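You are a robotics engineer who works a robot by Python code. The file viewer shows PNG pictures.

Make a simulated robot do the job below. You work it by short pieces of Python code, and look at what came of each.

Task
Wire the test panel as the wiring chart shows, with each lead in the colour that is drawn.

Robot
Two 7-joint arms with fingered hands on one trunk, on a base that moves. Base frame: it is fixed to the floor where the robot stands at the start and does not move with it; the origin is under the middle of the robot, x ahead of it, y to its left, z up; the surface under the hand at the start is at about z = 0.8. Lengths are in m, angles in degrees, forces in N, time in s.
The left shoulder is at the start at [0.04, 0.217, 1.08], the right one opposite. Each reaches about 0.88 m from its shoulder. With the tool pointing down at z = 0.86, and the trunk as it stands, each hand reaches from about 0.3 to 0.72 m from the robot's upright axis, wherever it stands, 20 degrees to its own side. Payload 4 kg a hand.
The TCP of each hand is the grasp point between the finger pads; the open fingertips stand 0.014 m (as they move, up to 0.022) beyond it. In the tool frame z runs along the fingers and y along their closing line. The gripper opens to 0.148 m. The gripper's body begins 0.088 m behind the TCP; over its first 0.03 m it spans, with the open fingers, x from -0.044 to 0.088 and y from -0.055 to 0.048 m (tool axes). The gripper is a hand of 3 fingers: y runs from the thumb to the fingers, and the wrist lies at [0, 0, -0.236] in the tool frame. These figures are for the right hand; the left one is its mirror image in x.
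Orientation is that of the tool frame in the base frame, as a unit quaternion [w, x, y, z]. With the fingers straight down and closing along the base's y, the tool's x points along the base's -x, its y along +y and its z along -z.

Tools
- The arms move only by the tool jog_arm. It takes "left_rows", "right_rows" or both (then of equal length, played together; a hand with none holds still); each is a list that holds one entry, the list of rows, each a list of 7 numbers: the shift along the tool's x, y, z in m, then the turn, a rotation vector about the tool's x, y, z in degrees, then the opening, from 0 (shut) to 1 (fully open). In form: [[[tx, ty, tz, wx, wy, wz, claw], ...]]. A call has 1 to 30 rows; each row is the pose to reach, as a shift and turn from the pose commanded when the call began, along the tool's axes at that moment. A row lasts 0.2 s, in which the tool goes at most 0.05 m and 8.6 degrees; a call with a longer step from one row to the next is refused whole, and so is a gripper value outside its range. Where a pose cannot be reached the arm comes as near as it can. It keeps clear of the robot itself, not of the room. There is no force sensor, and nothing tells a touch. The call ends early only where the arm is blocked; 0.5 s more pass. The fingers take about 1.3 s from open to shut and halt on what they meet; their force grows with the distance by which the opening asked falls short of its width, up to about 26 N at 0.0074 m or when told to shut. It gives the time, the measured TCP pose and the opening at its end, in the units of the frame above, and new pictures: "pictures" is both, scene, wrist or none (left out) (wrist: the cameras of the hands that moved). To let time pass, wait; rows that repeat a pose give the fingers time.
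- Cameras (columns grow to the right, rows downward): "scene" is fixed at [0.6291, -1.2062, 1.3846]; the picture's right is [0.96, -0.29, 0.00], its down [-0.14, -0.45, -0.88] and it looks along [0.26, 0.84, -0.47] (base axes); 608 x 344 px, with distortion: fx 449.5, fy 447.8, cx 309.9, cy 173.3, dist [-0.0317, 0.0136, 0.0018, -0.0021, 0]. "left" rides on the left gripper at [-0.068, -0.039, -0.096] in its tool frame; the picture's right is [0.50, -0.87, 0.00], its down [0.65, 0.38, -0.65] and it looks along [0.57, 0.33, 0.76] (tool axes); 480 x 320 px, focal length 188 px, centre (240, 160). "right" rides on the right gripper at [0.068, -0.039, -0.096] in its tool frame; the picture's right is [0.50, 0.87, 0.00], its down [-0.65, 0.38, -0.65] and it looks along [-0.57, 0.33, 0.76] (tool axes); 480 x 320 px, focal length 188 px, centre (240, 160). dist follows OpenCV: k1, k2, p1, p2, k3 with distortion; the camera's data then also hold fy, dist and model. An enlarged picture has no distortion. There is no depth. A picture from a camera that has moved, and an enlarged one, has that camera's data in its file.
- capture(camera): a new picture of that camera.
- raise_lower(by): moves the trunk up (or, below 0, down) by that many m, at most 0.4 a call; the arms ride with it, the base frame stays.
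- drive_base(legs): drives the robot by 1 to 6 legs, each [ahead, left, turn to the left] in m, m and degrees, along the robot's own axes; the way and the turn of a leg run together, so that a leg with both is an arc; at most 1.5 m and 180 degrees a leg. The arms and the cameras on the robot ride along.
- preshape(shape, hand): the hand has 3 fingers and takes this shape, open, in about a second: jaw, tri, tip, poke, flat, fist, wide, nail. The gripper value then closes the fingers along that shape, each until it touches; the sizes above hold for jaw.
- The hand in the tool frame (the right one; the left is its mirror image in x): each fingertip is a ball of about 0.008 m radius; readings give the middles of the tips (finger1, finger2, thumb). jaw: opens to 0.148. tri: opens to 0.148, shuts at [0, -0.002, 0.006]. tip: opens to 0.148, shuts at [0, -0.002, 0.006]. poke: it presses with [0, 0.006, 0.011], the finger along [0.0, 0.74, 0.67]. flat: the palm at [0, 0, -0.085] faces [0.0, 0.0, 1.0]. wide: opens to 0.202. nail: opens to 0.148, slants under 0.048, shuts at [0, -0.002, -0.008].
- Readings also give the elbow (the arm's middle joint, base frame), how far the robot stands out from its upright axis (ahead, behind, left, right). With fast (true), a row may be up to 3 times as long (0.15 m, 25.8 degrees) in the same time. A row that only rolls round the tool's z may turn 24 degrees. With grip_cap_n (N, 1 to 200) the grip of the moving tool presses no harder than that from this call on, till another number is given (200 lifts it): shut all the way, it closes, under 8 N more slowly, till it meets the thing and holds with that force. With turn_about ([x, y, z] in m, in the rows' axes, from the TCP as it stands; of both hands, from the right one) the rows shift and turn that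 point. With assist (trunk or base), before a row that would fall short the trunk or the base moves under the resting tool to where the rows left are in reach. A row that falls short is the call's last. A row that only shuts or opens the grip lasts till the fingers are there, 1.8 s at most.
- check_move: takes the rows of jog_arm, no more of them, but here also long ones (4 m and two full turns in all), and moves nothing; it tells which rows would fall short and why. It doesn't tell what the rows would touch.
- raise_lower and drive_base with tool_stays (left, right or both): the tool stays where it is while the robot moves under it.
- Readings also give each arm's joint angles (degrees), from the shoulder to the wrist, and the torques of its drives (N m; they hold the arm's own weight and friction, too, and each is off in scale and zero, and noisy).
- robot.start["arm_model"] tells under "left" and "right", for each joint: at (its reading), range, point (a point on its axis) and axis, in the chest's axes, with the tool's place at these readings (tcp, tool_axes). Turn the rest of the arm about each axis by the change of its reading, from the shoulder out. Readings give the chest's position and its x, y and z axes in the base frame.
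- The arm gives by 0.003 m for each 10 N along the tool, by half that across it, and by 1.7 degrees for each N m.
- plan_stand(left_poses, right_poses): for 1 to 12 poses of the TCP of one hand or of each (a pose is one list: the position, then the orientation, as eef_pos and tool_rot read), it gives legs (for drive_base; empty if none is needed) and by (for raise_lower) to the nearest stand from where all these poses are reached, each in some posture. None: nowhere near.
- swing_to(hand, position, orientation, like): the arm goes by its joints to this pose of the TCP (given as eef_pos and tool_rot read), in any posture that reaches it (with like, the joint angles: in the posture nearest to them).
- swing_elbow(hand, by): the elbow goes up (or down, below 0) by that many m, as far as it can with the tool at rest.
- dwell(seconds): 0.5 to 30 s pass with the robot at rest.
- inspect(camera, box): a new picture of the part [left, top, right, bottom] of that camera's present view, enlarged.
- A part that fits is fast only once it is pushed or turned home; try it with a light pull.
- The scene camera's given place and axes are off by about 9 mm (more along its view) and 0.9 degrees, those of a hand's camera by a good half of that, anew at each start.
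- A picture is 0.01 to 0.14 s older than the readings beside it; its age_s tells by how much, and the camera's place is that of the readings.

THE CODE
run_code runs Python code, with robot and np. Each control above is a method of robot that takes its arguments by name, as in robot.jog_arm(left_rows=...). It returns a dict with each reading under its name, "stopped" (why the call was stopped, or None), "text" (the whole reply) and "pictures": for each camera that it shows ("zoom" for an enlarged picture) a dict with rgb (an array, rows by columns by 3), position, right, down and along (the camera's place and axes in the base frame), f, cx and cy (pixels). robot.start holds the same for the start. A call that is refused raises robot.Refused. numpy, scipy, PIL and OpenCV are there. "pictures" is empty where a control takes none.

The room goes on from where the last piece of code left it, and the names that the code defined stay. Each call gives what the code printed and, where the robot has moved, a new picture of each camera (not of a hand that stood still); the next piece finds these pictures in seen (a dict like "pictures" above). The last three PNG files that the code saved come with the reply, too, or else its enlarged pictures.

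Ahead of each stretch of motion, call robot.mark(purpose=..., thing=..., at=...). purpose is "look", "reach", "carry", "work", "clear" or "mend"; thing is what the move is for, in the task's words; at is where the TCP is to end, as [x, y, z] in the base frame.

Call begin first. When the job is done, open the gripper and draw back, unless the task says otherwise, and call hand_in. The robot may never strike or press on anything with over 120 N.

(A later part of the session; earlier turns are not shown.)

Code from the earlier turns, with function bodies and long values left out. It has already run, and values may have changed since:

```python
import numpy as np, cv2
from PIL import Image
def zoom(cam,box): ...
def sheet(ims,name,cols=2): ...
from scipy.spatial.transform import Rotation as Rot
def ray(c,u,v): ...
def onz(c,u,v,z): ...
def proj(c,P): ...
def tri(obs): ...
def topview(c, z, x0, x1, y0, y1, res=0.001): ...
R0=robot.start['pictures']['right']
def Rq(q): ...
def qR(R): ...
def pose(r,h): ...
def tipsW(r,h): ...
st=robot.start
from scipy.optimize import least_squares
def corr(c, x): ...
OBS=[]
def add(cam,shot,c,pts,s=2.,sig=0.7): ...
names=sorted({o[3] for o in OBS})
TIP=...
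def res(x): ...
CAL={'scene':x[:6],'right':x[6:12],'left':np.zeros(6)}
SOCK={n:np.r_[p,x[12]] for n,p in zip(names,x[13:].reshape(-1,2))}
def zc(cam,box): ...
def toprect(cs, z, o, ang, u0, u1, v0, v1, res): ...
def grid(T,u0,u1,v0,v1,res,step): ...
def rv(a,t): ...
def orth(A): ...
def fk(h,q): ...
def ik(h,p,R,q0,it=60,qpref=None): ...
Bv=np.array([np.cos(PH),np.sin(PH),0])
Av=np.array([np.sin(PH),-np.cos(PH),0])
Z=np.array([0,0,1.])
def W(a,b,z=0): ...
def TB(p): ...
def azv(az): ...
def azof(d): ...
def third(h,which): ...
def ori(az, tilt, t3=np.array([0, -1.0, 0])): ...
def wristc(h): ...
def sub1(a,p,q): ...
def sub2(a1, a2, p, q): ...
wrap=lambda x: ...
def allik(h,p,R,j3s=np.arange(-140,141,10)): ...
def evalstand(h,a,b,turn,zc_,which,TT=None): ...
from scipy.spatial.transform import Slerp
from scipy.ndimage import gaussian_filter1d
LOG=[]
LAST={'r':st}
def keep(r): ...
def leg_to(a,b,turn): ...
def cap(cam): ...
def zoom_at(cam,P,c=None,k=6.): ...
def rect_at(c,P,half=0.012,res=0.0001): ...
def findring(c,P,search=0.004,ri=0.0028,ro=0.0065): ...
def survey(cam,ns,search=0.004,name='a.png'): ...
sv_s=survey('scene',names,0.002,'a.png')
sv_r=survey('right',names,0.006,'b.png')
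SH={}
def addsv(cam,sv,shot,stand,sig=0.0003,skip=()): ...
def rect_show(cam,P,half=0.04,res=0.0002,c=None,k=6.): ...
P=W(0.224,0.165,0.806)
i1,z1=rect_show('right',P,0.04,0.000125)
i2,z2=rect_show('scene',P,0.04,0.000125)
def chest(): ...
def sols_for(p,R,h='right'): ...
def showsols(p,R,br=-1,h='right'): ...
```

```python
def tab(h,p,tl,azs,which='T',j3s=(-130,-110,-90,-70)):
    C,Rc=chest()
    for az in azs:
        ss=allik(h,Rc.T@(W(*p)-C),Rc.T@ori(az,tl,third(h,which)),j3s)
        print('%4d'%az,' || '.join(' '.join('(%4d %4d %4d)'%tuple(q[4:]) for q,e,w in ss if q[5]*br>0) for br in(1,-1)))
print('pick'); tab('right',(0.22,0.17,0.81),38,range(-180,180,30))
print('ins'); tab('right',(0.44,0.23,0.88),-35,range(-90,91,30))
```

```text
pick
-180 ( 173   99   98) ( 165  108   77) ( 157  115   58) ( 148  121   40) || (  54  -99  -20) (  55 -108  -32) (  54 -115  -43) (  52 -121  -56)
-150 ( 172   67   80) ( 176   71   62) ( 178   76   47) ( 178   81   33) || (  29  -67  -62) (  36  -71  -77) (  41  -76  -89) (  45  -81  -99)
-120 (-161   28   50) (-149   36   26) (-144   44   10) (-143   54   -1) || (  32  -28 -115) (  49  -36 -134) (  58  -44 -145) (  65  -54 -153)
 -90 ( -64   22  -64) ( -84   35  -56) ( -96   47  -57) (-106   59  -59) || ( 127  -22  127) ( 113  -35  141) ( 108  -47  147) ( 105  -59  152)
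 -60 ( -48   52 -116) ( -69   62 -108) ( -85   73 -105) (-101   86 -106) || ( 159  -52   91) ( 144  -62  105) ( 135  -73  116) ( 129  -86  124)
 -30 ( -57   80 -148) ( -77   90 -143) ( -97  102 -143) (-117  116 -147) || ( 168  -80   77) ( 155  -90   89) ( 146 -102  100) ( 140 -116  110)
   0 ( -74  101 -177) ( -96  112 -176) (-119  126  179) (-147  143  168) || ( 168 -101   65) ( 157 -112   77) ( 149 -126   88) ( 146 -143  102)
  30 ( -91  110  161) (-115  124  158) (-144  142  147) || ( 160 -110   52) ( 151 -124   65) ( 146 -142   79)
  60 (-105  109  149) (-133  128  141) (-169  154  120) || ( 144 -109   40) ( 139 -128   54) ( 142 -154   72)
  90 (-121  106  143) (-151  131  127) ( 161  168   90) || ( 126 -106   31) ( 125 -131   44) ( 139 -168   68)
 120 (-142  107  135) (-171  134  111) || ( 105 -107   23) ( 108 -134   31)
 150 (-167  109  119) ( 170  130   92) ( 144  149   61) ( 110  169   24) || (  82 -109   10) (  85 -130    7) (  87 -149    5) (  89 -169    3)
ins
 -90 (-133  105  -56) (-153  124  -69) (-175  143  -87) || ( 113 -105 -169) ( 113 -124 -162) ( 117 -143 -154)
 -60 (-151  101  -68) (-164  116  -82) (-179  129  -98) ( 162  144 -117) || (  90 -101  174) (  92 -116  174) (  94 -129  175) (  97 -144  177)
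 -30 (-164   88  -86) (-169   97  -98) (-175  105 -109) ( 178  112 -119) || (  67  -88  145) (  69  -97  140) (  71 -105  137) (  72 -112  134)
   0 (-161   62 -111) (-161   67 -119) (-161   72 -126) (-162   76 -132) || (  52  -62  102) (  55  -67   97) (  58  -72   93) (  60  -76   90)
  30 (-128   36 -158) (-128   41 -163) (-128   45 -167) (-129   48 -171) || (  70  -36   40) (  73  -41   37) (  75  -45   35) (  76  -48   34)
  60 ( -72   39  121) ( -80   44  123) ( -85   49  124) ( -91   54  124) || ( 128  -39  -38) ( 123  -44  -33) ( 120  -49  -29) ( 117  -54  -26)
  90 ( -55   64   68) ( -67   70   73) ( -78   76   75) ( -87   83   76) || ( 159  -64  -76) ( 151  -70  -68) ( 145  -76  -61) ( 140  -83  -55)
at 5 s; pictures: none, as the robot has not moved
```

```python
def like_for(p,R,j3=-95,br=-1,h='right'):
    C,Rc=chest(); ss=[q for q,e,w in allik(h,Rc.T@(p-C),Rc.T@R,[j3]) if q[5]*br>0]
    return [float(v) for v in ss[0]]
CMD={}
fl=lambda v:[float(x) for x in v]
p=W(0.225,0.17,0.95); R=ori(-4,36); lk=like_for(p,R,-92); print(np.round(lk))
robot.mark(purpose='reach',thing='red lead',at=fl(W(0.239,0.167,0.81)))
r=keep(robot.preshape(shape='tip',hand='right')); print(r['right_fingertips'])
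r=keep(robot.swing_to(hand='right',position=fl(p),orientation=qR(R),like=lk)); print(r['text'])
CMD['right']=[p,R,1.0]
print(pose(r,'right')[0]-p, np.degrees(Rot.from_matrix(pose(r,'right')[1]@R.T).as_rotvec()))
```

```text
[  85.   30.  -92.   73.  165. -131.  107.]
[[0.0709, 0.0408, 0.006], [-0.0713, 0.0409, 0.0061], [-0.0001, -0.0819, 0.0064]]
t: 16.0
left_eef_pos: [0.3019, 0.0886, 1.1802]
left_tool_rot: [-0.001, -0.402, 0.916, -0.001]
left_finger_gap: 0.1481
left_shape: jaw
left_fingertips: [[-0.0709, 0.0419, 0.0063], [0.0714, 0.0406, 0.0062], [-0.0001, -0.0813, 0.0059]]
left_joint angles: [118.6, 36.8, -87.8, 106.3, -107.3, 126.9, -62.2]
left_joint torques: [13.81, -1.36, 5.13, -2.85, 0.07, -0.18, -0.09]
left_elbow: [0.0433, 0.1736, 1.3495]
right_eef_pos: [0.5745, -0.117, 0.9506]
right_tool_rot: [-0.148, 0.452, 0.836, -0.274]
right_finger_gap: 0.148
right_shape: tip
right_fingertips: [[0.0709, 0.0408, 0.006], [-0.0713, 0.0409, 0.0061], [-0.0001, -0.0819, 0.0064]]
right_joint angles: [109.3, -20.7, 143.8, 74.6, 8.3, 107.7, 130.6]
right_joint torques: [18.41, 0.8, -4.26, -2.34, 0.02, 0.28, -0.03]
right_elbow: [0.4651, -0.1291, 1.2908]
trunk travel left (down, up): [-0.37, 0.136]
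robot x, y, heading: [0.1359, -0.3359, 47.5]
stands out: [0.652, 0.276, 0.476, 0.287]
chest position: [0.137, -0.3286, 1.1992]
chest axes: [[0.6776, 0.7355, -0.0049], [-0.7355, 0.6776, -0.0009], [0.0026, 0.0042, 1.0]]
[ 0.0003 -0.0002  0.0006] [-0.1682  0.2315 -0.093 ]
at 16 s; pictures: scene, right
```

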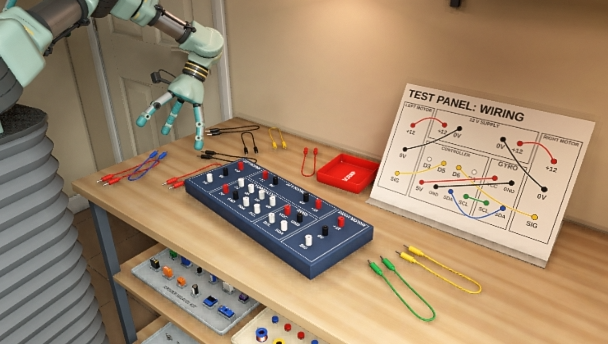

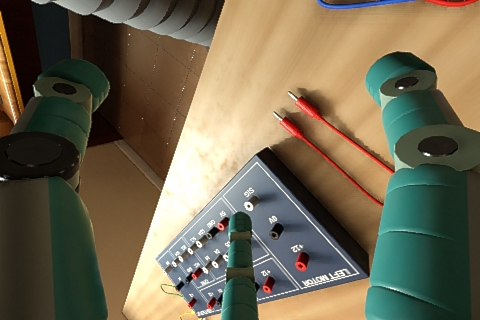

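```python
def showall(p,R,h='right',j3s=(-140,-120,-100,-80,80,100,120,135,145)):
    C,Rc=chest()
    for q,e,w in allik(h,Rc.T@(p-C),Rc.T@R,j3s):
        if q[5]>0: print(np.round(q),TB(C+Rc@e).round(2))
for nm,p_,R_ in [('pick',W(0.24,0.17,0.81),ori(-4,38)),('L12',W(0.352,0.284,.88),ori(-15,-35)),('L12b',W(0.352,0.284,.88),ori(15,-35)),('5V',W(0.409,0.176,.88),ori(0,-35))]:
    print(nm); showall(p_,R_)
sv_r=survey('right',names,0.006,'b.png')
for n,o in sv_r.items(): print(n,(TB(o[2])-TB(SOCK[n]))*1000)
```

```text
pick
[  89.   18. -140.   59.  -62.   94. -177.] [0.37 0.13 1.17]
[  82.   23. -120.   59.  -83.  104. -173.] [0.39 0.12 1.14]
[  74.   26. -100.   59. -105.  116. -174.] [0.41 0.11 1.1 ]
[  66.   26.  -80.   59. -129.  131.  179.] [0.41 0.1  1.06]
[ 82. -21. 120.  59.  27. 115. 123.] [0.17 0.09 1.14]
[ 87. -17. 135.  59.  19. 105. 132.] [0.19 0.1  1.16]
[ 90. -14. 145.  59.  13. 100. 138.] [0.2  0.11 1.18]
L12
[ 106.   43. -140.  114. -156.   70.  -81.] [0.52 0.08 1.26]
[  93.   50. -120.  114. -161.   82.  -97.] [0.55 0.06 1.2 ]
[  79.   53. -100.  114. -167.   92. -111.] [0.56 0.05 1.15]
[  64.   53.  -80.  114. -175.  101. -123.] [0.57 0.03 1.1 ]
[109. -23. 145. 114. 140.  41.  63.] [0.15 0.07 1.29]
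L12b
[ 107.   54. -140.  113. -153.   45. -107.] [0.58 0.04 1.24]
[  93.   60. -120.  113. -151.   54. -123.] [0.6  0.02 1.2 ]
[  79.   63. -100.  113. -152.   62. -134.] [0.61 0.01 1.16]
[  64.   63.  -80.  113. -154.   70. -144.] [ 0.61 -0.01  1.12]
[103. -17. 135. 113. 115.  71.  38.] [0.19 0.1  1.26]
[109. -10. 145. 113. 119.  61.  31.] [0.23 0.1  1.3 ]
5V
[ 105.   69. -140.  135. -174.   72. -100.] [ 0.64 -0.03  1.22]
[  89.   73. -120.  135. -173.   77. -110.] [ 0.65 -0.05  1.18]
[  72.   75. -100.  135. -172.   81. -117.] [ 0.66 -0.06  1.16]
[  55.   75.  -80.  135. -173.   84. -124.] [ 0.66 -0.07  1.13]
[101. -15. 135. 135. 123.  86.  25.] [0.2  0.1  1.25]
[109.  -6. 145. 135. 129.  77.  15.] [0.25 0.11 1.29]
5V [-2.  -0.6  0. ]
D3 [ 4.4 -4.5  0. ]
D5 [-2.1 -0.8  0. ]
D6 [-2.6 -0.8  0. ]
D9 [-2.9 -0.7  0. ]
GND [-3.1 -0.9  0. ]
L0 [-2.1 -0.8  0. ]
L12 [-1.3 -0.6  0. ]
LSIG [-1.9 -0.6  0. ]
R0 [-5.6 -1.3  0. ]
R12 [-5.7 -1.3  0. ]
RSIG [-6.  -0.1  0. ]
S0L [-5.1  6.   0. ]
S0R [-2.7 -1.3  0. ]
S12L [-1.4 -1.   0. ]
S12R [-3.7 -1.3  0. ]
SCL [-3.6 -0.3  0. ]
SDA [-3.  -0.4  0. ]
VCC [-3.8 -1.   0. ]
gGND [-4.4 -1.5  0. ]
gSCL [-4.3 -0.4  0. ]
gSDA [-5.  -0.3  0. ]
at 16 s; pictures: b.png
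```

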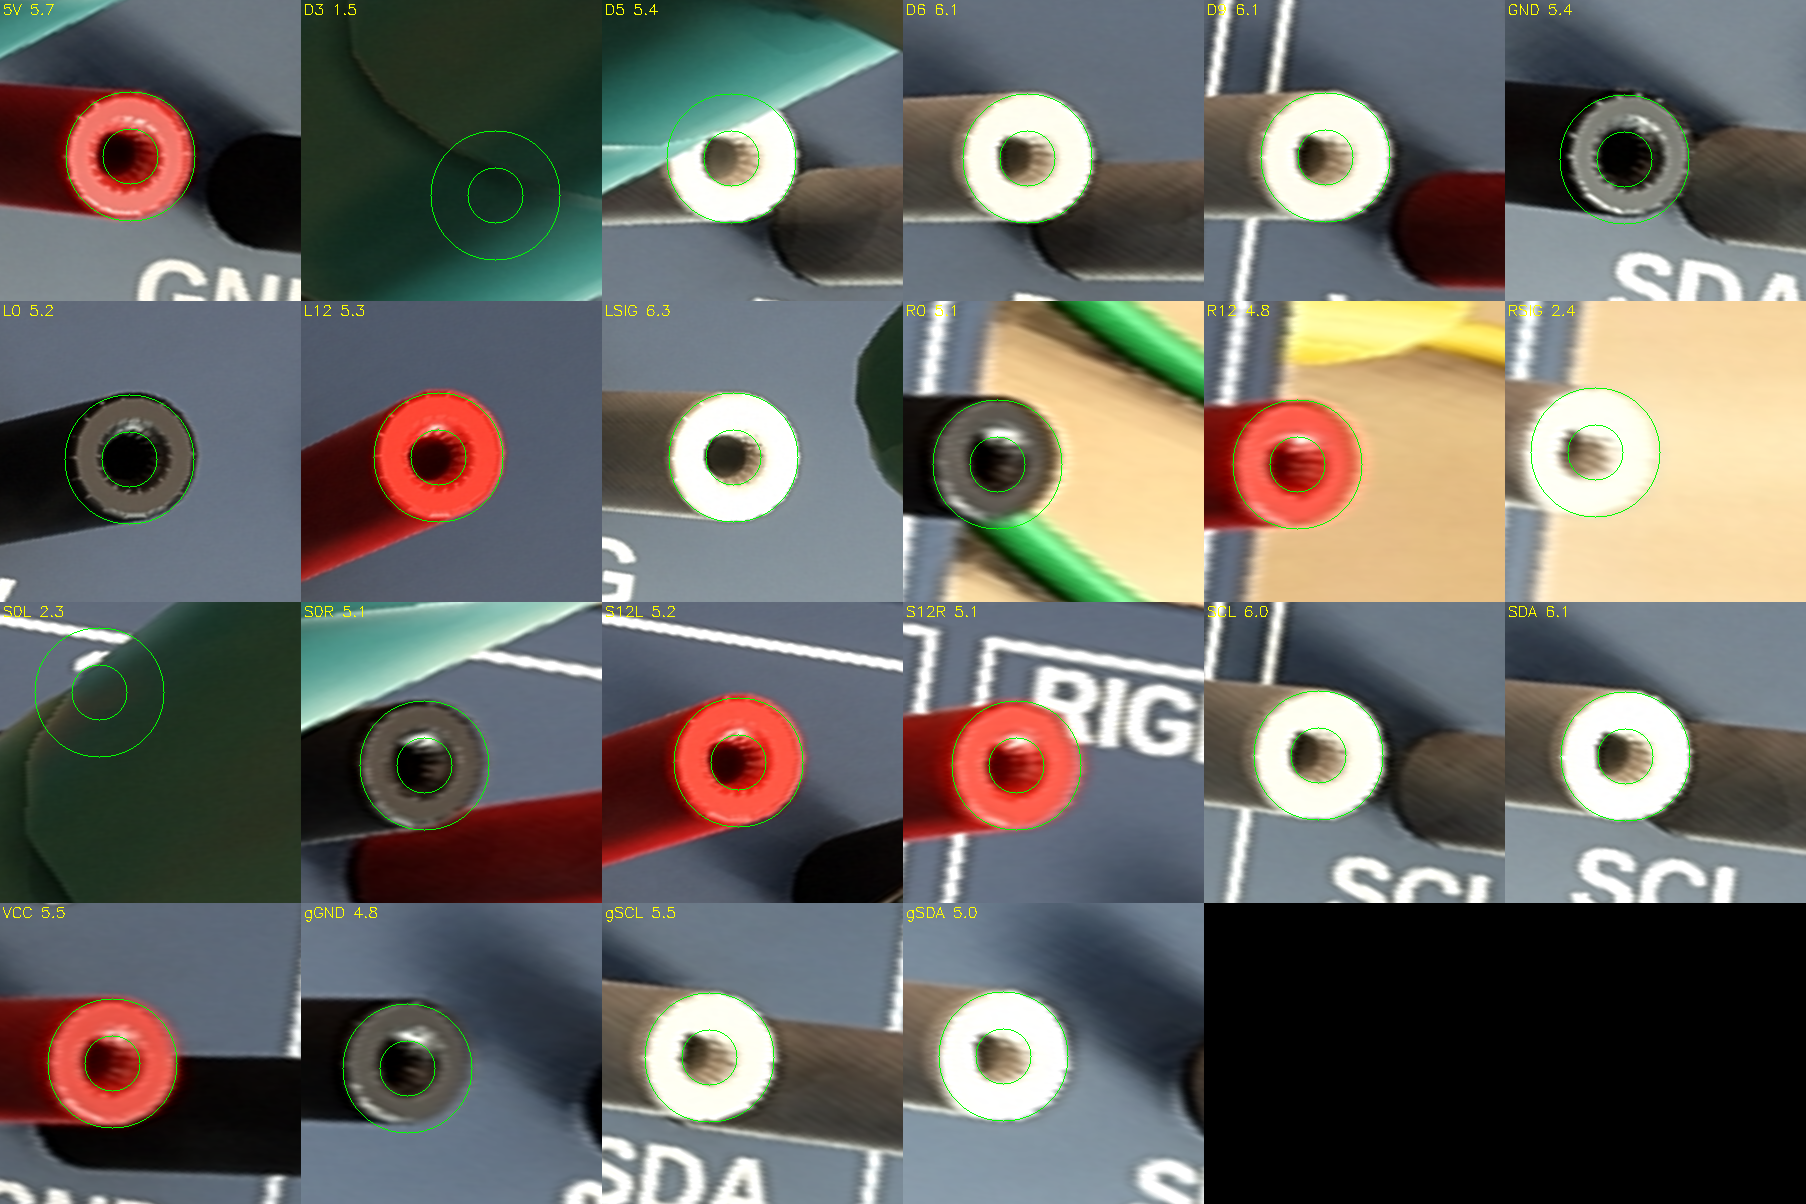

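```python
addsv('right',sv_r,3,1,skip=('D3','S0L','RSIG','R0'))
STAND={0:np.zeros(3)}; CUR={'stand':1}
def shift(c,dp,dr,about=None):
    d=dict(c); Q=Rot.from_rotvec(dr).as_matrix(); o=np.array(c['position']); about=o if about is None else about
    d['position']=about+Q@(o-about)+dp
    for k in('right','down','along'): d[k]=Q@np.array(c[k])
    return d
def bundle(verbose=True):
    # world = reading frame of the present stand
    shots=sorted({o[1] for o in OBS if o[0]!='scene'}); stands=sorted({SH[s] for s in shots}-{CUR['stand']})
    ns=len(names); i0=13+2*ns; i1=i0+6*len(shots)
    groups={}
    for o in OBS: groups.setdefault(o[1],[]).append(o)
    G=[]
    for s,os_ in groups.items():
        c=os_[0][2]; xy=np.array([[(o[4]-o[2]['cx'])/o[2]['f'],(o[5]-o[2]['cy'])/o[2]['f']] for o in os_]); sg=np.array([o[6]/o[2]['f'] for o in os_])
        G.append((s,os_[0][0],c,xy,sg,[names.index(o[3]) for o in os_]))
    def res(x):
        P=np.c_[x[13:i0].reshape(-1,2),np.full(ns,x[12])]; r=[]
        for s,cam,c,xy,sg,idx in G:
            c=corr(c,x[:6] if cam=='scene' else x[6:12])
            if cam!='scene':
                e=x[i0+6*shots.index(s):][:6]; c=shift(c,e[:3],e[3:])
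                if SH[s] in stands:
                    e=x[i1+3*stands.index(SH[s]):][:3]; c=shift(c,np.r_[e[:2],0],np.r_[0,0,e[2]],W(0.2,-0.3))
            X=P[idx]-c['position']; zz=X@c['along']
            r.append((((np.c_[X@c['right'],X@c['down']]/zz[:,None])-xy)/sg[:,None]).ravel())
        for c,p,uv in TIP: r.append((proj(corr(c,x[:6]),p)[0]-uv)/10)
        r.append(x[:6]/np.array([.007,.007,.015,.012,.012,.012])); r.append(x[6:12]/np.array([.004,.004,.012,.007,.007,.007]))
        r.append(x[i0:i1]/np.tile([.0007]*3+[.0025]*3,len(shots))); r.append(x[i1:]/np.tile([.0025,.0025,.003],len(stands)))
        return np.concatenate(r)
    x0=np.r_[CAL['scene'],CAL['right'],SOCK['5V'][2],np.ravel([SOCK[n][:2] for n in names]),np.zeros(6*len(shots)+3*len(stands))]
    sol=least_squares(res,x0,x_scale=0.002,loss='soft_l1',f_scale=1.5); x=sol.x
    CAL['scene'],CAL['right']=x[:6],x[6:12]
    for n,p in zip(names,x[13:i0].reshape(-1,2)): SOCK[n]=np.r_[p,x[12]]
    sd=np.sqrt(np.diag(np.linalg.inv(sol.jac.T@sol.jac)))
    if verbose:
        print('scene',x[:6],'\nright',x[6:12],'+-',sd[6:12],'\nz',x[12],sd[12],'cost',sol.cost,len(sol.fun)); print('shots',np.round(x[i0:i1].reshape(-1,6)[-6:]*1000,1),'stands',x[i1:]*1000); print('5V',TB(SOCK['5V']),np.linalg.norm(SOCK['LSIG']-SOCK['RSIG']))
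bundle()
def perp(d):
    e=np.cross(d,[0.3,0.5,0.81]); e/=np.linalg.norm(e); return e,np.cross(d,e)
def plug_lines(c,F,d):
    # F: middle of the body's front face, d: pin direction. polylines in 3D
    o=np.array(c['position']); e,f=perp(d); t=np.linspace(0,2*np.pi,25); out=[]
    for s,r in((0,.006),(-.026,.006),(-.033,.0025)): out.append(F+s*d+r*(np.outer(np.cos(t),e)+np.outer(np.sin(t),f)))
    v=F-o; v-=d*(v@d); D=np.linalg.norm(v); v/=D; n=np.cross(d,v)
    for s0,s1,r in((0,-.026,.006),(0,.014,.002)):
        for sg in(1,-1):
            m=sg*n*np.sqrt(1-(r/D)**2)-v*r/D; out.append(np.array([F+s0*d+r*m,F+s1*d+r*m]))
    T_=F+.014*d; w=(T_-o)/np.linalg.norm(T_-o); m=np.cross(w,n); m*=np.sign(m@d); t=np.linspace(0,np.pi,9)
    out.append(T_+.002*(np.outer(np.cos(t),n)+np.outer(np.sin(t),m)))
    return out
def draw_plug(c,F,d,im=None,col=(0,255,255)):
    im=c['rgb'].copy() if im is None else im
    for L in plug_lines(c,F,d): cv2.polylines(im,[np.round((proj(c,L)-.5)*8).astype(np.int32)],False,col,1,cv2.LINE_AA,3)
    return im
def plug_edges(c,F,d):
    o=np.array(c['position']); v=F-o; v=v-d*(v@d); D=np.linalg.norm(v); v/=D; n=np.cross(d,v); P=[];N=[];K=[]
    for s0,s1,r,k,kind in((-.001,-.025,.006,14,0),(.002,.014,.002,8,1)):
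        for sg in(1,-1):
            m=sg*n*np.sqrt(1-(r/D)**2)-v*r/D
            for s in np.linspace(s0,s1,k): P.append(F+s*d+r*m); N.append(m); K.append(kind)
    T_=F+.014*d; w=(T_-o)/np.linalg.norm(T_-o); m=np.cross(w,n); m*=np.sign(m@d)
    for t in np.linspace(.3,np.pi-.3,6): q=np.cos(t)*n+np.sin(t)*m; P.append(T_+.002*q); N.append(q); K.append(1)
    for s,sg in((0,1),(-.026,-1)):
        side=1 if sg*((o-(F+s*d))@d)>0 else -1   # face seen: far rim is the outline
        for t in list(np.linspace(.25,1.0,6))+list(np.pi-np.linspace(.25,1.0,6)):
            q=np.cos(t)*n+np.sin(t)*v*side; p=F+s*d+.006*q; tg=np.cross(d,q); w=(p-o)/np.linalg.norm(p-o); nn=np.cross(tg,w); nn/=np.linalg.norm(nn)+1e-9
            if nn@(sg*d+q)<0: nn=-nn
            P.append(p);N.append(nn);K.append(0)
    return np.array(P),np.array(N),np.array(K)
def samp(img,uv):
    m=(uv-.5).astype(np.float32).reshape(1,-1,2); return cv2.remap(img,m[...,0],m[...,1],cv2.INTER_LINEAR,borderMode=cv2.BORDER_REPLICATE)[0]
def colmask(rgb,col):
    x=cv2.GaussianBlur(rgb.astype(np.float32),(0,0),1.0); R,G,B=x[...,0],x[...,1],x[...,2]; S=R+G+B+15
    sm=lambda v:np.clip(v,0,1)
    if col=='red': return sm(((R-G)/S-0.22)/0.2)
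    if col=='blue': return sm(((B-R)/S-0.18)/0.15)*sm(((B-G)/S-0.12)/0.12)
    if col=='green': return sm(((G-B)/S-0.12)/0.1)*sm(((G-R)/S-0.05)/0.2)
    if col=='yellow': return sm(((G-B)/S-0.17)/0.08)*sm(((R-B)/S-0.15)/0.1)
    if col=='black': return sm((0.10-(x.max(2)-x.min(2))/S)/0.05)*sm((330-S)/100)
def prep(c,col):
    if 'g' not in c:
        c['g']=cv2.GaussianBlur(np.sqrt(c['rgb'].astype(np.float32)+8),(0,0),1.0); c['m']=colmask(c['rgb'],col)
def plug_score(cs,F,d,eps):
    sc=0
    for c in cs:
        P,N,K=plug_edges(c,F,d); e=np.where(K==1,min(eps,0.001),eps)[:,None]; ui=proj(c,P-e*N); uo=proj(c,P+e*N)
        dg=np.sqrt(np.linalg.norm(samp(c['g'],ui)-samp(c['g'],uo),axis=1)); dm=samp(c['m'],ui)-samp(c['m'],uo)
        sc+=c.get('w',1)*(np.sum(dm[K==0])+0.25*np.sum(dg[K==0])+0.45*np.sum(dg[K==1]))/len(P)
    return sc
def search(f,x0,sd,epss=(0.002,0.001,0.0005,0.00025),n=250,seed=0):
    rng=np.random.default_rng(seed); x=np.array(x0,float); sd=np.array(sd,float)
    for eps in epss:
        for it in range(2):
            X=np.vstack([x,x+rng.normal(size=(n,len(x)))*sd]); s=np.array([f(v,eps) for v in X]); k=np.argsort(-s)[:max(4,n//30)]
            m=X[k].mean(0); x=m if f(m,eps)>=s[k[0]] else X[k[0]]; sd=sd*0.62
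    return x,f(x,epss[-1])
def fit_lying(cs,col,C0,az0,sd=0.003,zfree=False):
    for c in cs: prep(c,col)
    def un(x):
        d=azv(x[2]); return np.array([x[0],x[1],x[3]])+0.013*d,d
    x,s=search(lambda x,e:plug_score(cs,*un(x),e),[C0[0],C0[1],az0,C0[2]],[sd,sd,6,0.002 if zfree else 0])
    return np.array([x[0],x[1],x[3]]),x[2],s
def zc_at(cam,P,k=6.):
    z=zoom_at(cam,P,None,k); return None if z is None else corr(z,CAL[cam])
P=W(0.224,0.165,0.806); c1=zc_at('right',P,4); c2=zc_at('scene',P); ims=[c1['rgb'].copy(),c2['rgb'].copy()]
for a_ in(0.21,0.24):
    for cs_,zf in(([c1],False),([c2],False),([c1,c2],True)):
        C,az,s=fit_lying(cs_,'red',W(a_,0.164,0.806),-4,zfree=zf); print(TB(C),az,s)
    for c,im in zip((c1,c2),ims): draw_plug(c,C+0.013*azv(az),azv(az),im)
sheet(ims,'a.png')
```

```text
scene [-0.0003 -0.0036 -0.0025 -0.0021 -0.0138 -0.0178] 
right [ 0.0009 -0.0005  0.0115 -0.0023 -0.008   0.0099] +- [0.0016 0.0016 0.0017 0.0026 0.0034 0.0036] 
z 0.8578624429426333 0.002055496266853521 cost 12.599755642147846 183
shots [[-0.1 -0.  -0.1  0.5  0.9 -0.9]
 [-0.   0.1  0.1  0.6  0.1  0.8]
 [ 0.  -0.1  0.  -1.8 -0.  -0.4]] stands [-1.5158 -0.3697 -1.2991]
5V [0.4104 0.1758 0.8579] 0.3555384415563658
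[0.2082 0.167  0.806 ] -3.695758481109684 0.76139915
[0.2091 0.1669 0.806 ] -4.117069384276284 0.79736966
[0.2084 0.167  0.8055] -3.856020244634937 1.5138042
[0.2381 0.1649 0.806 ] -3.585993340427813 0.70174617
[0.2389 0.1647 0.806 ] -4.2610129028910935 0.7768332
[0.2382 0.165  0.8056] -3.706505249602392 1.4556136
at 16 s; pictures: a.png
```

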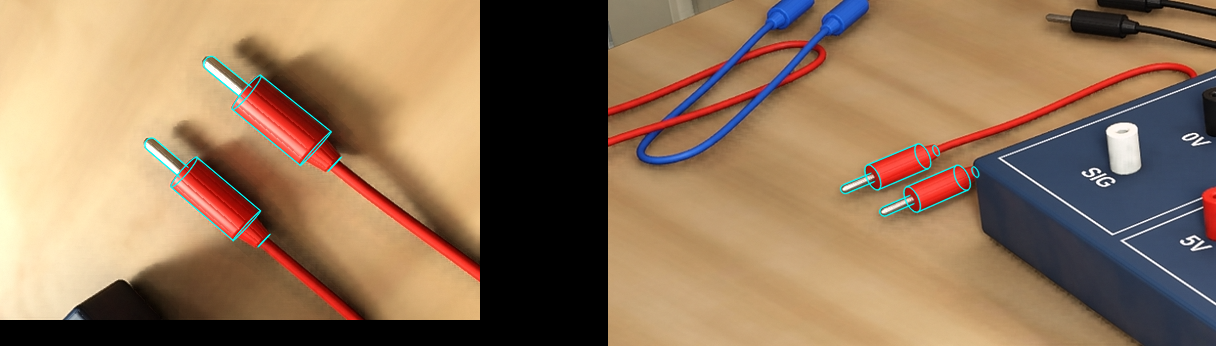

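```python
def mkpath(start,wps,v=0.04,w=7.5,smooth=0.35,nmin=1,vo=0.17):
    # wps: (p,R,open); returns rows as absolute poses, corners rounded, eased ends
    pts=[start]+list(wps); L=[0]
    for a,b in zip(pts[:-1],pts[1:]):
        L.append(L[-1]+max(np.linalg.norm(b[0]-a[0])/v,np.degrees(Rot.from_matrix(b[1]@a[1].T).magnitude())/w,abs(b[2]-a[2])/vo,1e-3))
    s=np.linspace(0,L[-1],400); P=np.array([np.interp(s,L,[p[0][i] for p in pts]) for i in range(3)]).T; Oo=np.interp(s,L,[p[2] for p in pts])
    Q=Slerp(L,Rot.from_matrix([p[1] for p in pts]))(np.clip(s,0,L[-1])).as_quat()
    for i in range(1,len(Q)):
        if Q[i]@Q[i-1]<0: Q[i]*=-1
    X=np.c_[P,Q]
    if len(pts)>2 and smooth>0:
        sg=min(smooth/L[-1]*400,60); Xp=np.vstack([2*X[0]-X[:0:-1],X,2*X[-1]-X[-2::-1]]); X=gaussian_filter1d(Xp,sg,axis=0)[399:799]
    n=max(nmin,int(np.ceil(L[-1]+(1 if L[-1]>1.5 else 0))))
    wt=np.ones(n)
    if n>=3: wt[0]=wt[-1]=0.55
    u=np.cumsum(wt)/wt.sum(); rows=[]
    for t in u:
        x=np.array([np.interp(t*399,np.arange(400),X[:,i]) for i in range(7)]); rows.append((x[:3],Rot.from_quat(x[3:]).as_matrix(),float(np.interp(t*399,np.arange(400),Oo))))
    rows[-1]=tuple(pts[-1]); return rows
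def relrows(start,rows):
    p0,R0_=start[0],start[1]
    return [fl(np.r_[R0_.T@(p-p0),np.degrees(Rot.from_matrix(R0_.T@R).as_rotvec()),np.clip(o,0,1)]) for p,R,o in rows]
def play(rows,h='right',check=True,**kw):
    for i in range(0,len(rows),30):
        ch=rows[i:i+30]; rr=relrows(CMD[h],ch)
        if check:
            t=robot.check_move(**{h+'_rows':[rr]})['text']
            if not t.startswith('every row'): raise RuntimeError(t)
        r=keep(robot.jog_arm(**{h+'_rows':[rr]},**kw)); CMD[h]=list(ch[-1])
        pm,Rm=pose(r,h); err=pm-CMD[h][0]; ea=np.degrees(Rot.from_matrix(Rm@CMD[h][1].T).as_rotvec())
        print('t',r['t'],'at',TB(pm),'err mm',np.round(1000*np.array([err@Av,err@Bv,err[2]]),1),'deg',ea.round(1),'gap',r[h+'_finger_gap'],'q',np.round(r[h+'_joint angles']))
        if r.get('stopped'): raise RuntimeError(r['stopped'])
    return r
def go(wps,h='right',check=True,cap_n=None,**kw):
    return play(mkpath(CMD[h],wps,**kw),h,check,**({'grip_cap_n':cap_n} if cap_n else {}))
def chk(wps,h='right',**kw):
    rows=mkpath(CMD[h],wps,**kw); k=int(np.ceil(len(rows)/30)); rows=rows[::-1][::k][::-1]
    print(robot.check_move(**{h+'_rows':[relrows(CMD[h],rows)]})['text'])
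r=go([(W(0.228,0.172,0.868),ori(-4,38),0.19)],nmin=7); print(r['right_fingertips'])
p,R=pose(r,'right')
sheet([zc_at('scene',p-0.03*R[:,2],4)['rgb'],zc_at('right',p,2)['rgb']],'a.png')
```

```text
t 17.9 at [0.2281 0.1723 0.8681] err mm [0.1 0.3 0.1] deg [-0.  -0.1 -0.1] gap 0.0412 q [ 97. -20. 140.  67.  14. 106. 132.]
[[0.0221, 0.0124, 0.0057], [-0.0215, 0.0127, 0.0066], [0.0004, -0.0336, 0.006]]
at 18 s; pictures: scene, right, a.png
```

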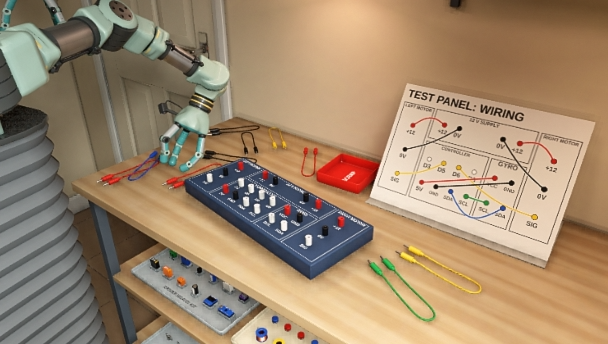

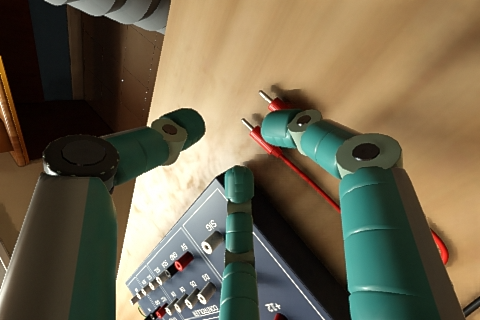

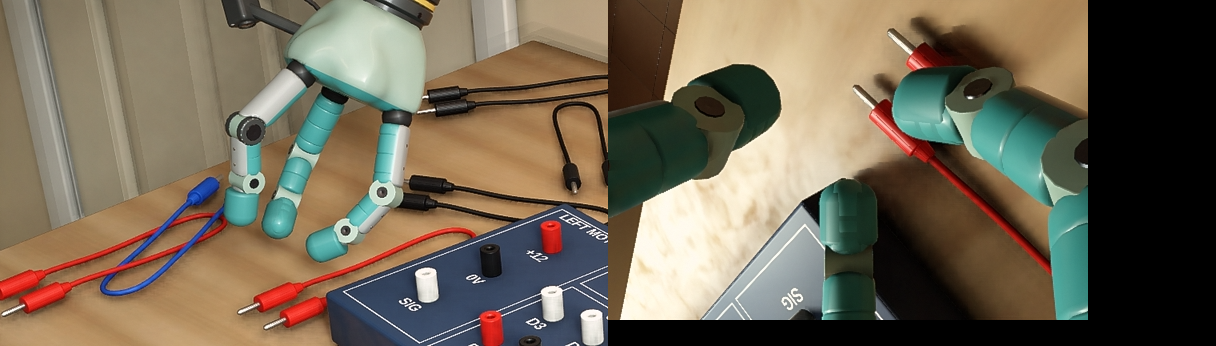

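```python
r=robot.capture(camera='right'); print(r['text']); print(r.keys())
c=corr(r['pictures']['right'],CAL['right'])
z1=zc_at('scene',p-0.02*R[:,2],6); z2=zc_at('right',p+0.006*R[:,2],3)
ims=[]
for z in(z1,z2):
    im=cv2.resize(z['rgb'],None,fx=1.5,fy=1.5,interpolation=cv2.INTER_CUBIC)
    for t in tipsW(LAST['r'],'right'):
        u,v=proj(z,t)[0]*1.5; cv2.circle(im,(int(u),int(v)),int(1.5*z['f']*0.008/((t-z['position'])@z['along'])),(255,0,0),1)
    ims.append(im)
sheet(ims,'a.png')
```

```text
taken
dict_keys(['stopped', 'text', 'taken', 'pictures'])
at 18 s; pictures: a.png
```

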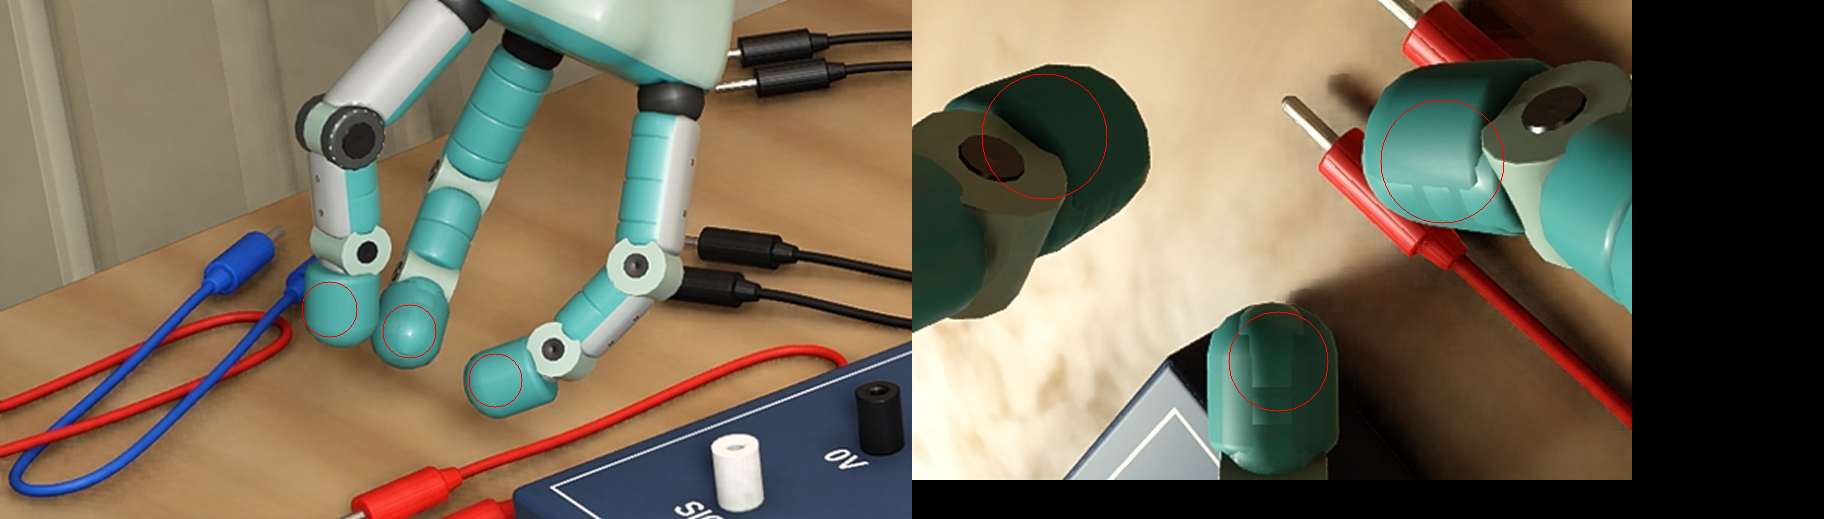

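```python
p,R=CMD['right'][:2]
def in_plane(c,u,v,azf,off):
    e=np.array([np.cos(np.radians(azf)),np.sin(np.radians(azf)),0]); n=np.cross([0,0,1],e)
    o,d=ray(c,u,v); o=R.T@(o-p); d=R.T@d; s=np.sign(o@n)*off
    X=o+d*(s-o@n)/(d@n); return np.round([1000*X@e,1000*X[2]],1)
for nm,uv,off in(('tip',(495,380),0),('dist',(553,349),.009),('mid',(635,265),.010),('base',(668,100),0)): print('f2',nm,in_plane(z1,uv[0]/1.5,uv[1]/1.5,150,off))
for nm,uv,off in(('tip',(340,312),0),('dist',(367,251),.010),('mid',(358,137),.012)): print('th',nm,in_plane(z1,uv[0]/1.5,uv[1]/1.5,-90,off))
cc=corr(cap('right'),CAL['right'])
for nm,uv,off in(('tip',(275,127),0),('dist',(304,121),.009),('mid',(367,152),.010)): print('f1',nm,in_plane(cc,*uv,30,off))
for nm,uv,off in(('tip',(188,127),0),('dist',(169,129),.010),('mid',(86,151),.012)): print('th',nm,in_plane(cc,*uv,-90,off))
cc0=corr(R0,CAL['right']); p,R=pose(st,'right')
for nm,uv,off in(('dist',(406,82),.009),('mid',(437,146),.010)): print('open f1',nm,in_plane(cc0,*uv,30,off))
p,R=CMD['right'][:2]
```

```text
f2 tip [25.1  6.3]
f2 dist [40.1 -9.3]
f2 mid [ 51.9 -41. ]
f2 base [ 36.7 -88.3]
th tip [29.9  5.4]
th dist [ 38.2 -14.2]
th mid [ 58.6 -42.7]
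f1 tip [25.1 12.4]
f1 dist [40.7 -8.3]
f1 mid [ 52.9 -40.5]
th tip [33.6  6.7]
th dist [ 41.  -15.4]
th mid [ 57.9 -43.5]
open f1 dist [ 75.5 -18. ]
open f1 mid [ 63.8 -49.8]
at 18 s; pictures: none, as the robot has not moved
```

```python
ZT=0.7997; GP=np.array([0,0.0083,0.006])
def pickpose(C,az,tilt,lat=0,h=0,back=0.007):
    # lat: along the tool's x
    R=ori(az,tilt); G=np.r_[C[:2],ZT+0.0083+h]-back*azv(az)
    return G-R@GP+lat*R[:,0],R
C,az=W(0.2084,0.167,0.8057),-3.9
print('tool x in table axes',ori(az,42)[:,0]@Av)
sg=-1  # the neighbour lies toward tool -x
o=0.137
wps=[(*pickpose(C,az,42,-0.0025*sg,0.02),o),(*pickpose(C,az,42,-0.0025*sg,0.005),o)]
rows=mkpath(CMD['right'],wps,v=0.015,smooth=0.2)
rows+=[(*pickpose(C,az,42,0.0035*sg,0.005),o)]
r=play(rows); print(r['right_fingertips'],[TB(t) for t in tipsW(r,'right')])
def look(P=None,name='a.png',ks=6,kr=3):
    p,R=CMD['right'][:2]; P=p+R@GP if P is None else P
    z1=zc_at('scene',P,ks); z2=zc_at('right',P,kr); sheet([z1['rgb'],z2['rgb']],name); return z1,z2
z1,z2=look()
```

```text
tool x in table axes -0.9976842788356053
t 20.0 at [0.2122 0.1726 0.8233] err mm [0.  1.  0.3] deg [-0.3  0.1 -0.1] gap 0.0208 q [ 86. -18. 133.  52.  15. 117. 131.]
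[[0.0148, 0.0083, 0.0058], [-0.0155, 0.008, 0.0046], [0.0005, -0.0176, 0.0059]] [array([0.1977, 0.1758, 0.8134]), array([0.2279, 0.1743, 0.8146]), array([0.2105, 0.1556, 0.8308])]
at 20 s; pictures: scene, right, a.png
```

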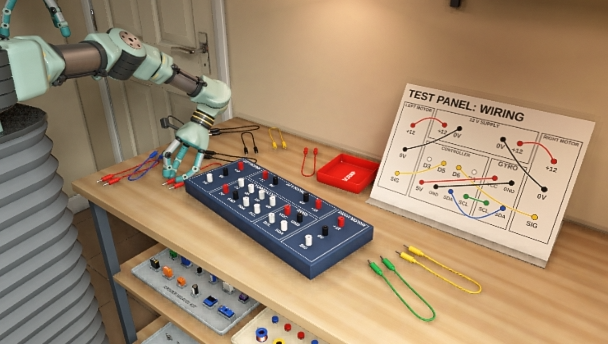

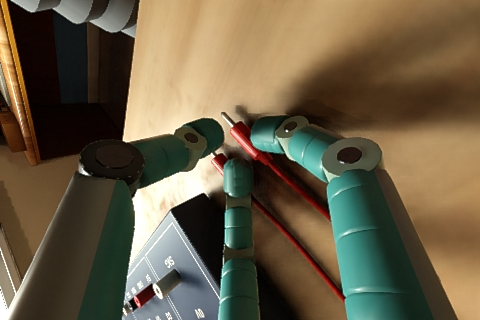

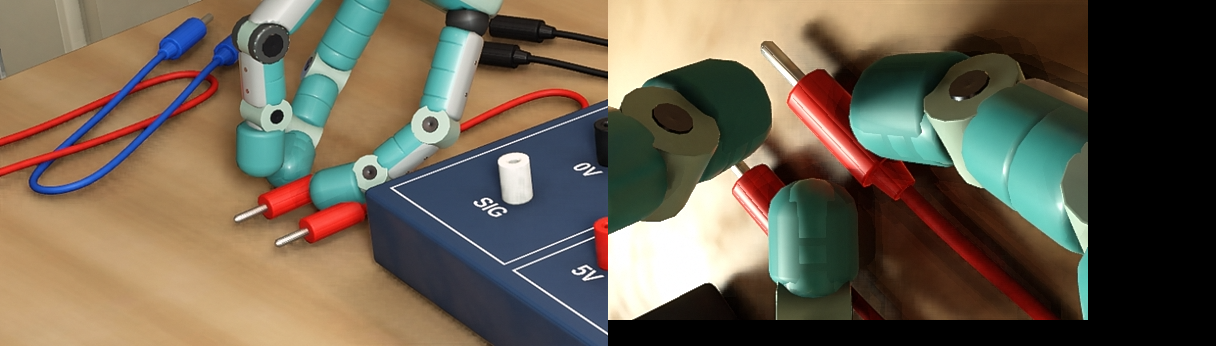

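```python
ims=[cv2.resize(z['rgb'],None,fx=1,fy=1) for z in(z1,z2)]
for a_,b_ in((0.2084,0.167),(0.240,0.165)):
    C_,az_,s=fit_lying([z1,z2],'red',W(a_,b_,0.8057),-4,zfree=True); print(TB(C_),az_,s)
    for c,im in zip((z1,z2),ims): draw_plug(c,C_+0.013*azv(az_),azv(az_),im)
for c,im in zip((z1,z2),ims):
    for t in tipsW(LAST['r'],'right'):
        u,v=proj(c,t)[0]; cv2.circle(im,(int(u),int(v)),int(c['f']*0.008/((t-c['position'])@c['along'])),(255,255,0),1)
Image.fromarray(np.hstack([cv2.resize(ims[0][130:280,210:420],None,fx=3.2,fy=3.2,interpolation=cv2.INTER_CUBIC),cv2.resize(ims[1],None,fx=1.5,fy=1.5)])).save('a.png')
print(LAST['r']['right_joint torques'],LOG[-2]['right_joint torques'])
```

```text
[0.2075 0.1678 0.8051] 0.5248035799217203 0.9518892
[0.2423 0.1641 0.8067] -3.1762112576933026 0.98445773
[18.45, 0.51, -3.88, -2.16, -0.19, 0.21, -0.01] [18.3, -0.07, -4.16, -2.3, -0.01, 0.36, 0.03]
at 20 s; pictures: a.png
```

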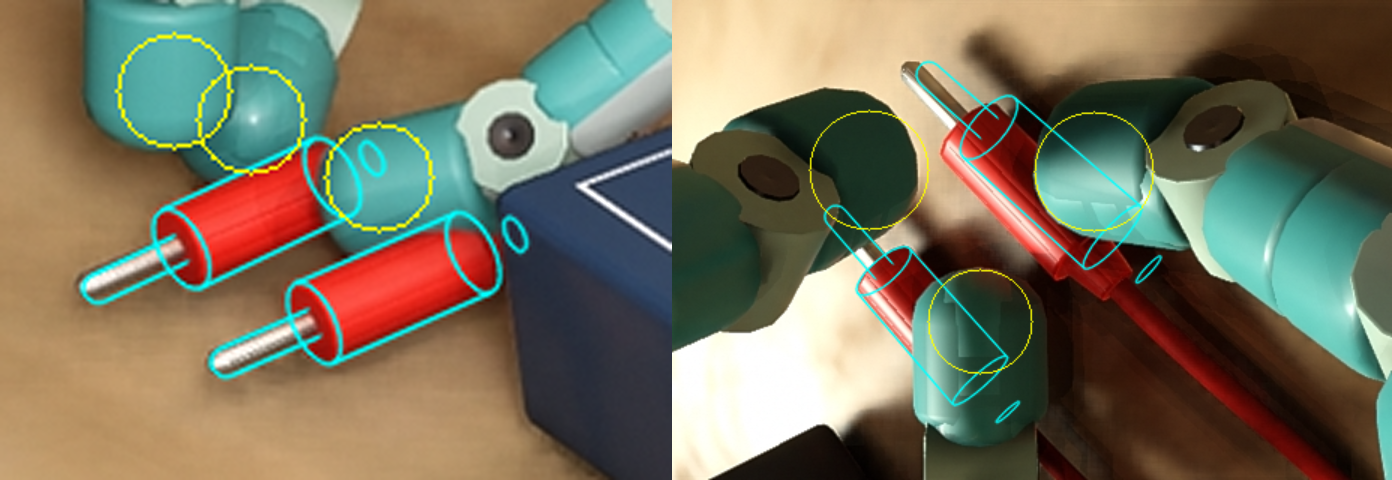

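```python
rows=[(*pickpose(C,az,42,0.002*sg,0.0045),0.16),(*pickpose(C,az,42,0.0*sg,0.002),0.16),(*pickpose(C,az,42,-0.001*sg,0.0),0.16)]
r=play(rows); print(r['right_fingertips'],[TB(t) for t in tipsW(r,'right')],r['right_joint torques'])
z1,z2=look(name='b.png')
r=play([(*CMD['right'][:2],0.0)],grip_cap_n=8); print(r['right_fingertips'],[TB(t) for t in tipsW(r,'right')],r['right_joint torques'])
z1,z2=look()
```

```text
t 21.6 at [0.2085 0.1731 0.8196] err mm [0.8 1.2 1.6] deg [-0.3 -0.1 -0.1] gap 0.0249 q [ 85. -18. 132.  50.  16. 117. 132.]
[[0.0176, 0.01, 0.0062], [-0.0174, 0.0104, 0.0064], [-0.0002, -0.0196, 0.0058]] [array([0.1913, 0.1776, 0.8082]), array([0.2262, 0.1753, 0.808 ]), array([0.2074, 0.1547, 0.8284])] [16.06, 0.35, -2.79, -2.01, 0.0, 0.11, 0.01]
t 23.3 at [0.2081 0.1722 0.8179] err mm [ 0.3  0.3 -0.1] deg [-0.3  0.  -0.1] gap 0.0045 q [ 85. -18. 132.  50.  16. 117. 132.]
[[0.0108, 0.0045, 0.0045], [-0.0126, 0.0044, 0.0046], [0.0, -0.0064, 0.004]] [array([0.1974, 0.1733, 0.8115]), array([0.2207, 0.1715, 0.8116]), array([0.2075, 0.1648, 0.8192])] [19.04, -0.36, -3.14, -1.94, 0.07, 0.18, -0.04]
at 23 s; pictures: scene, right, b.png, a.png
```

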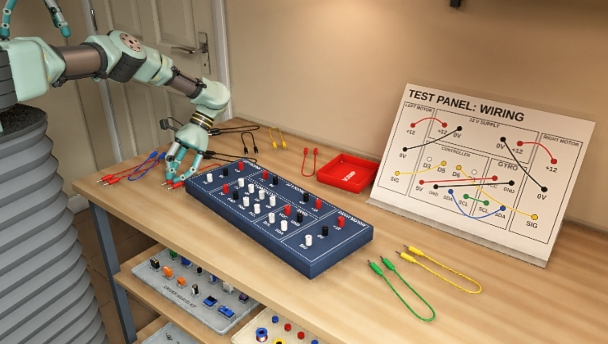

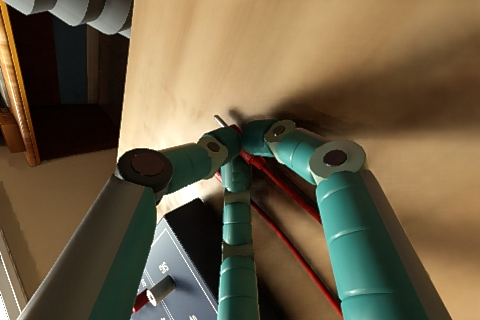

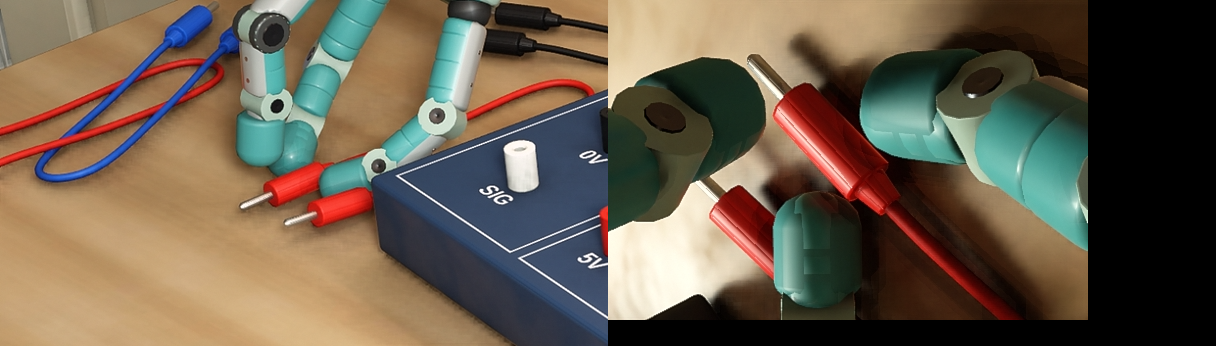

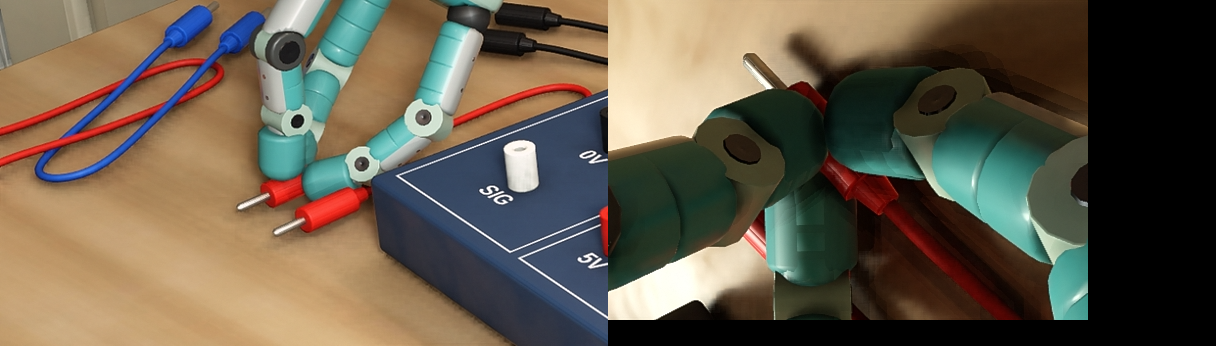

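```python
def fit_free(cs,col,F0,d0,sd=0.003,sa=0.15,prior=None,n=300,seed=0):
    for c in cs: prep(c,col)
    d0=np.array(d0)/np.linalg.norm(d0); e,f=perp(d0)
    def un(x):
        d=d0+x[3]*e+x[4]*f; return F0+x[:3],d/np.linalg.norm(d)
    def sc(x,eps):
        F,d=un(x); return plug_score(cs,F,d,eps)-(prior(F,d) if prior else 0)
    x,s=search(sc,np.zeros(5),[sd]*3+[sa]*2,n=n,seed=seed)
    return (*un(x),s)
def crop(c,im,P,half=0.035,size=420):
    u,v=proj(c,P)[0]; k=c['f']*half/((P-c['position'])@c['along']); s=size/(2*k)
    M=np.array([[s,0,size/2-s*(u-.5)],[0,s,size/2-s*(v-.5)]]); d=dict(c); d['rgb']=cv2.warpAffine(im,M,(size,size),flags=cv2.INTER_CUBIC)
    d['f']=c['f']*s; d['cx']=size/2+.5+s*(c['cx']-u); d['cy']=size/2+.5+s*(c['cy']-v); return d
def showfit(cs,fits,name='a.png',half=0.03,P=None,socks=()):
    ims=[]
    for c in cs:
        d=crop(c,c['rgb'],fits[0][0] if P is None else P,half); im=d['rgb'].copy()
        for F,dd in fits: draw_plug(d,F,dd,im)
        for S_ in socks:
            t=np.linspace(0,2*np.pi,30)
            for r_ in(.0028,.0065): cv2.polylines(im,[np.round((proj(d,S_+r_*(np.outer(np.cos(t),Av)+np.outer(np.sin(t),Bv)))-.5)*8).astype(np.int32)],False,(0,255,0),1,cv2.LINE_AA,3)
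        ims.append(im)
    sheet(ims,name,cols=len(ims))
F,d,s=fit_free([z1,z2],'red',C+0.013*azv(az),azv(az),0.002,0.1); print(TB(F),azof(d),np.degrees(np.arcsin(d[2])),s)
F1,d1,s=fit_free([z1],'red',F,d,0.001,0.1); print(TB(F1),azof(d1),np.degrees(np.arcsin(d1[2])),s)
showfit([z1,z2],[(F,d)])
```

```text
[0.2083 0.1532 0.8065] -4.40676660676432 2.0035584377202125 0.92721903
[0.2073 0.1537 0.806 ] 3.3344932381075 6.512365330594277 0.5083875
at 23 s; pictures: a.png
```

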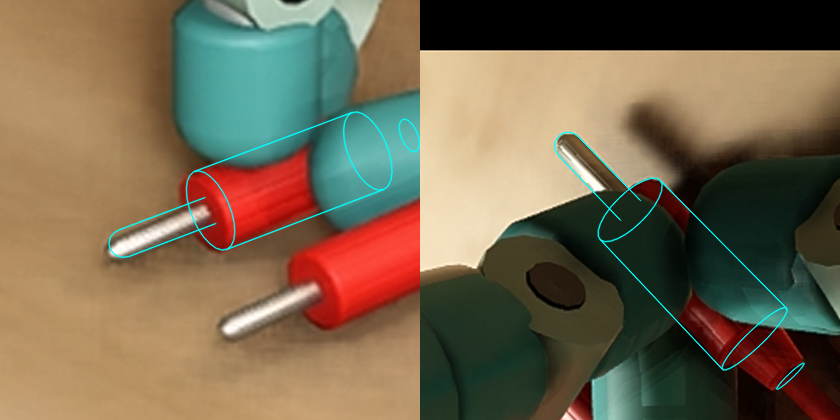

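```python
robot.mark(purpose='mend',thing='red lead',at=fl(CMD['right'][0]))
def rep(r): print(r['right_fingertips'],[TB(t) for t in tipsW(r,'right')],r['right_joint torques'][:4])
r=play([(*pickpose(C,az,42,0,-0.001),0.135)],grip_cap_n=200); rep(r)
r=play([(*CMD['right'][:2],0.075)]); rep(r)
robot.mark(purpose='carry',thing='red lead',at=fl(SOCK['L12']+0.02*Z))
r=play([(*pickpose(C,az,42,0,h),0.075) for h in(0.004,0.012,0.02)]); rep(r)
z1,z2=look()
```

```text
t 24.2 at [0.209  0.173  0.8176] err mm [0.3 1.1 0.6] deg [-0.3  0.  -0.1] gap 0.0189 q [ 85. -18. 132.  50.  16. 117. 132.]
[[0.0134, 0.0075, 0.0049], [-0.0137, 0.0067, 0.0046], [0.0004, -0.0183, 0.0055]] [array([0.1959, 0.1762, 0.8089]), array([0.2229, 0.1739, 0.8098]), array([0.2074, 0.1558, 0.8258])] [18.48, -0.32, -3.44, -1.93]
t 25.5 at [0.209  0.1725 0.8177] err mm [0.3 0.6 0.7] deg [-0.2 -0.  -0. ] gap 0.0122 q [ 85. -18. 132.  50.  16. 117. 132.]
[[0.0104, 0.0022, 0.0044], [-0.0093, 0.002, 0.0031], [-0.0002, -0.0046, 0.0007]] [array([0.1986, 0.1719, 0.8129]), array([0.2183, 0.1712, 0.8141]), array([0.209 , 0.1686, 0.8203])] [18.81, 0.35, -3.53, -2.3]
t 26.7 at [0.2095 0.1708 0.8381] err mm [ 0.8 -1.   0.1] deg [-0.1  0.  -0.2] gap 0.0114 q [ 88. -20. 132.  55.  15. 118. 129.]
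[[0.0122, 0.0071, 0.0052], [-0.0119, 0.0069, 0.0057], [0.0001, -0.0131, 0.0062]] [array([0.1975, 0.1735, 0.8295]), array([0.2215, 0.1713, 0.8293]), array([0.2084, 0.157 , 0.8423])] [19.07, -0.44, -3.64, -1.83]
at 27 s; pictures: scene, right, a.png
```

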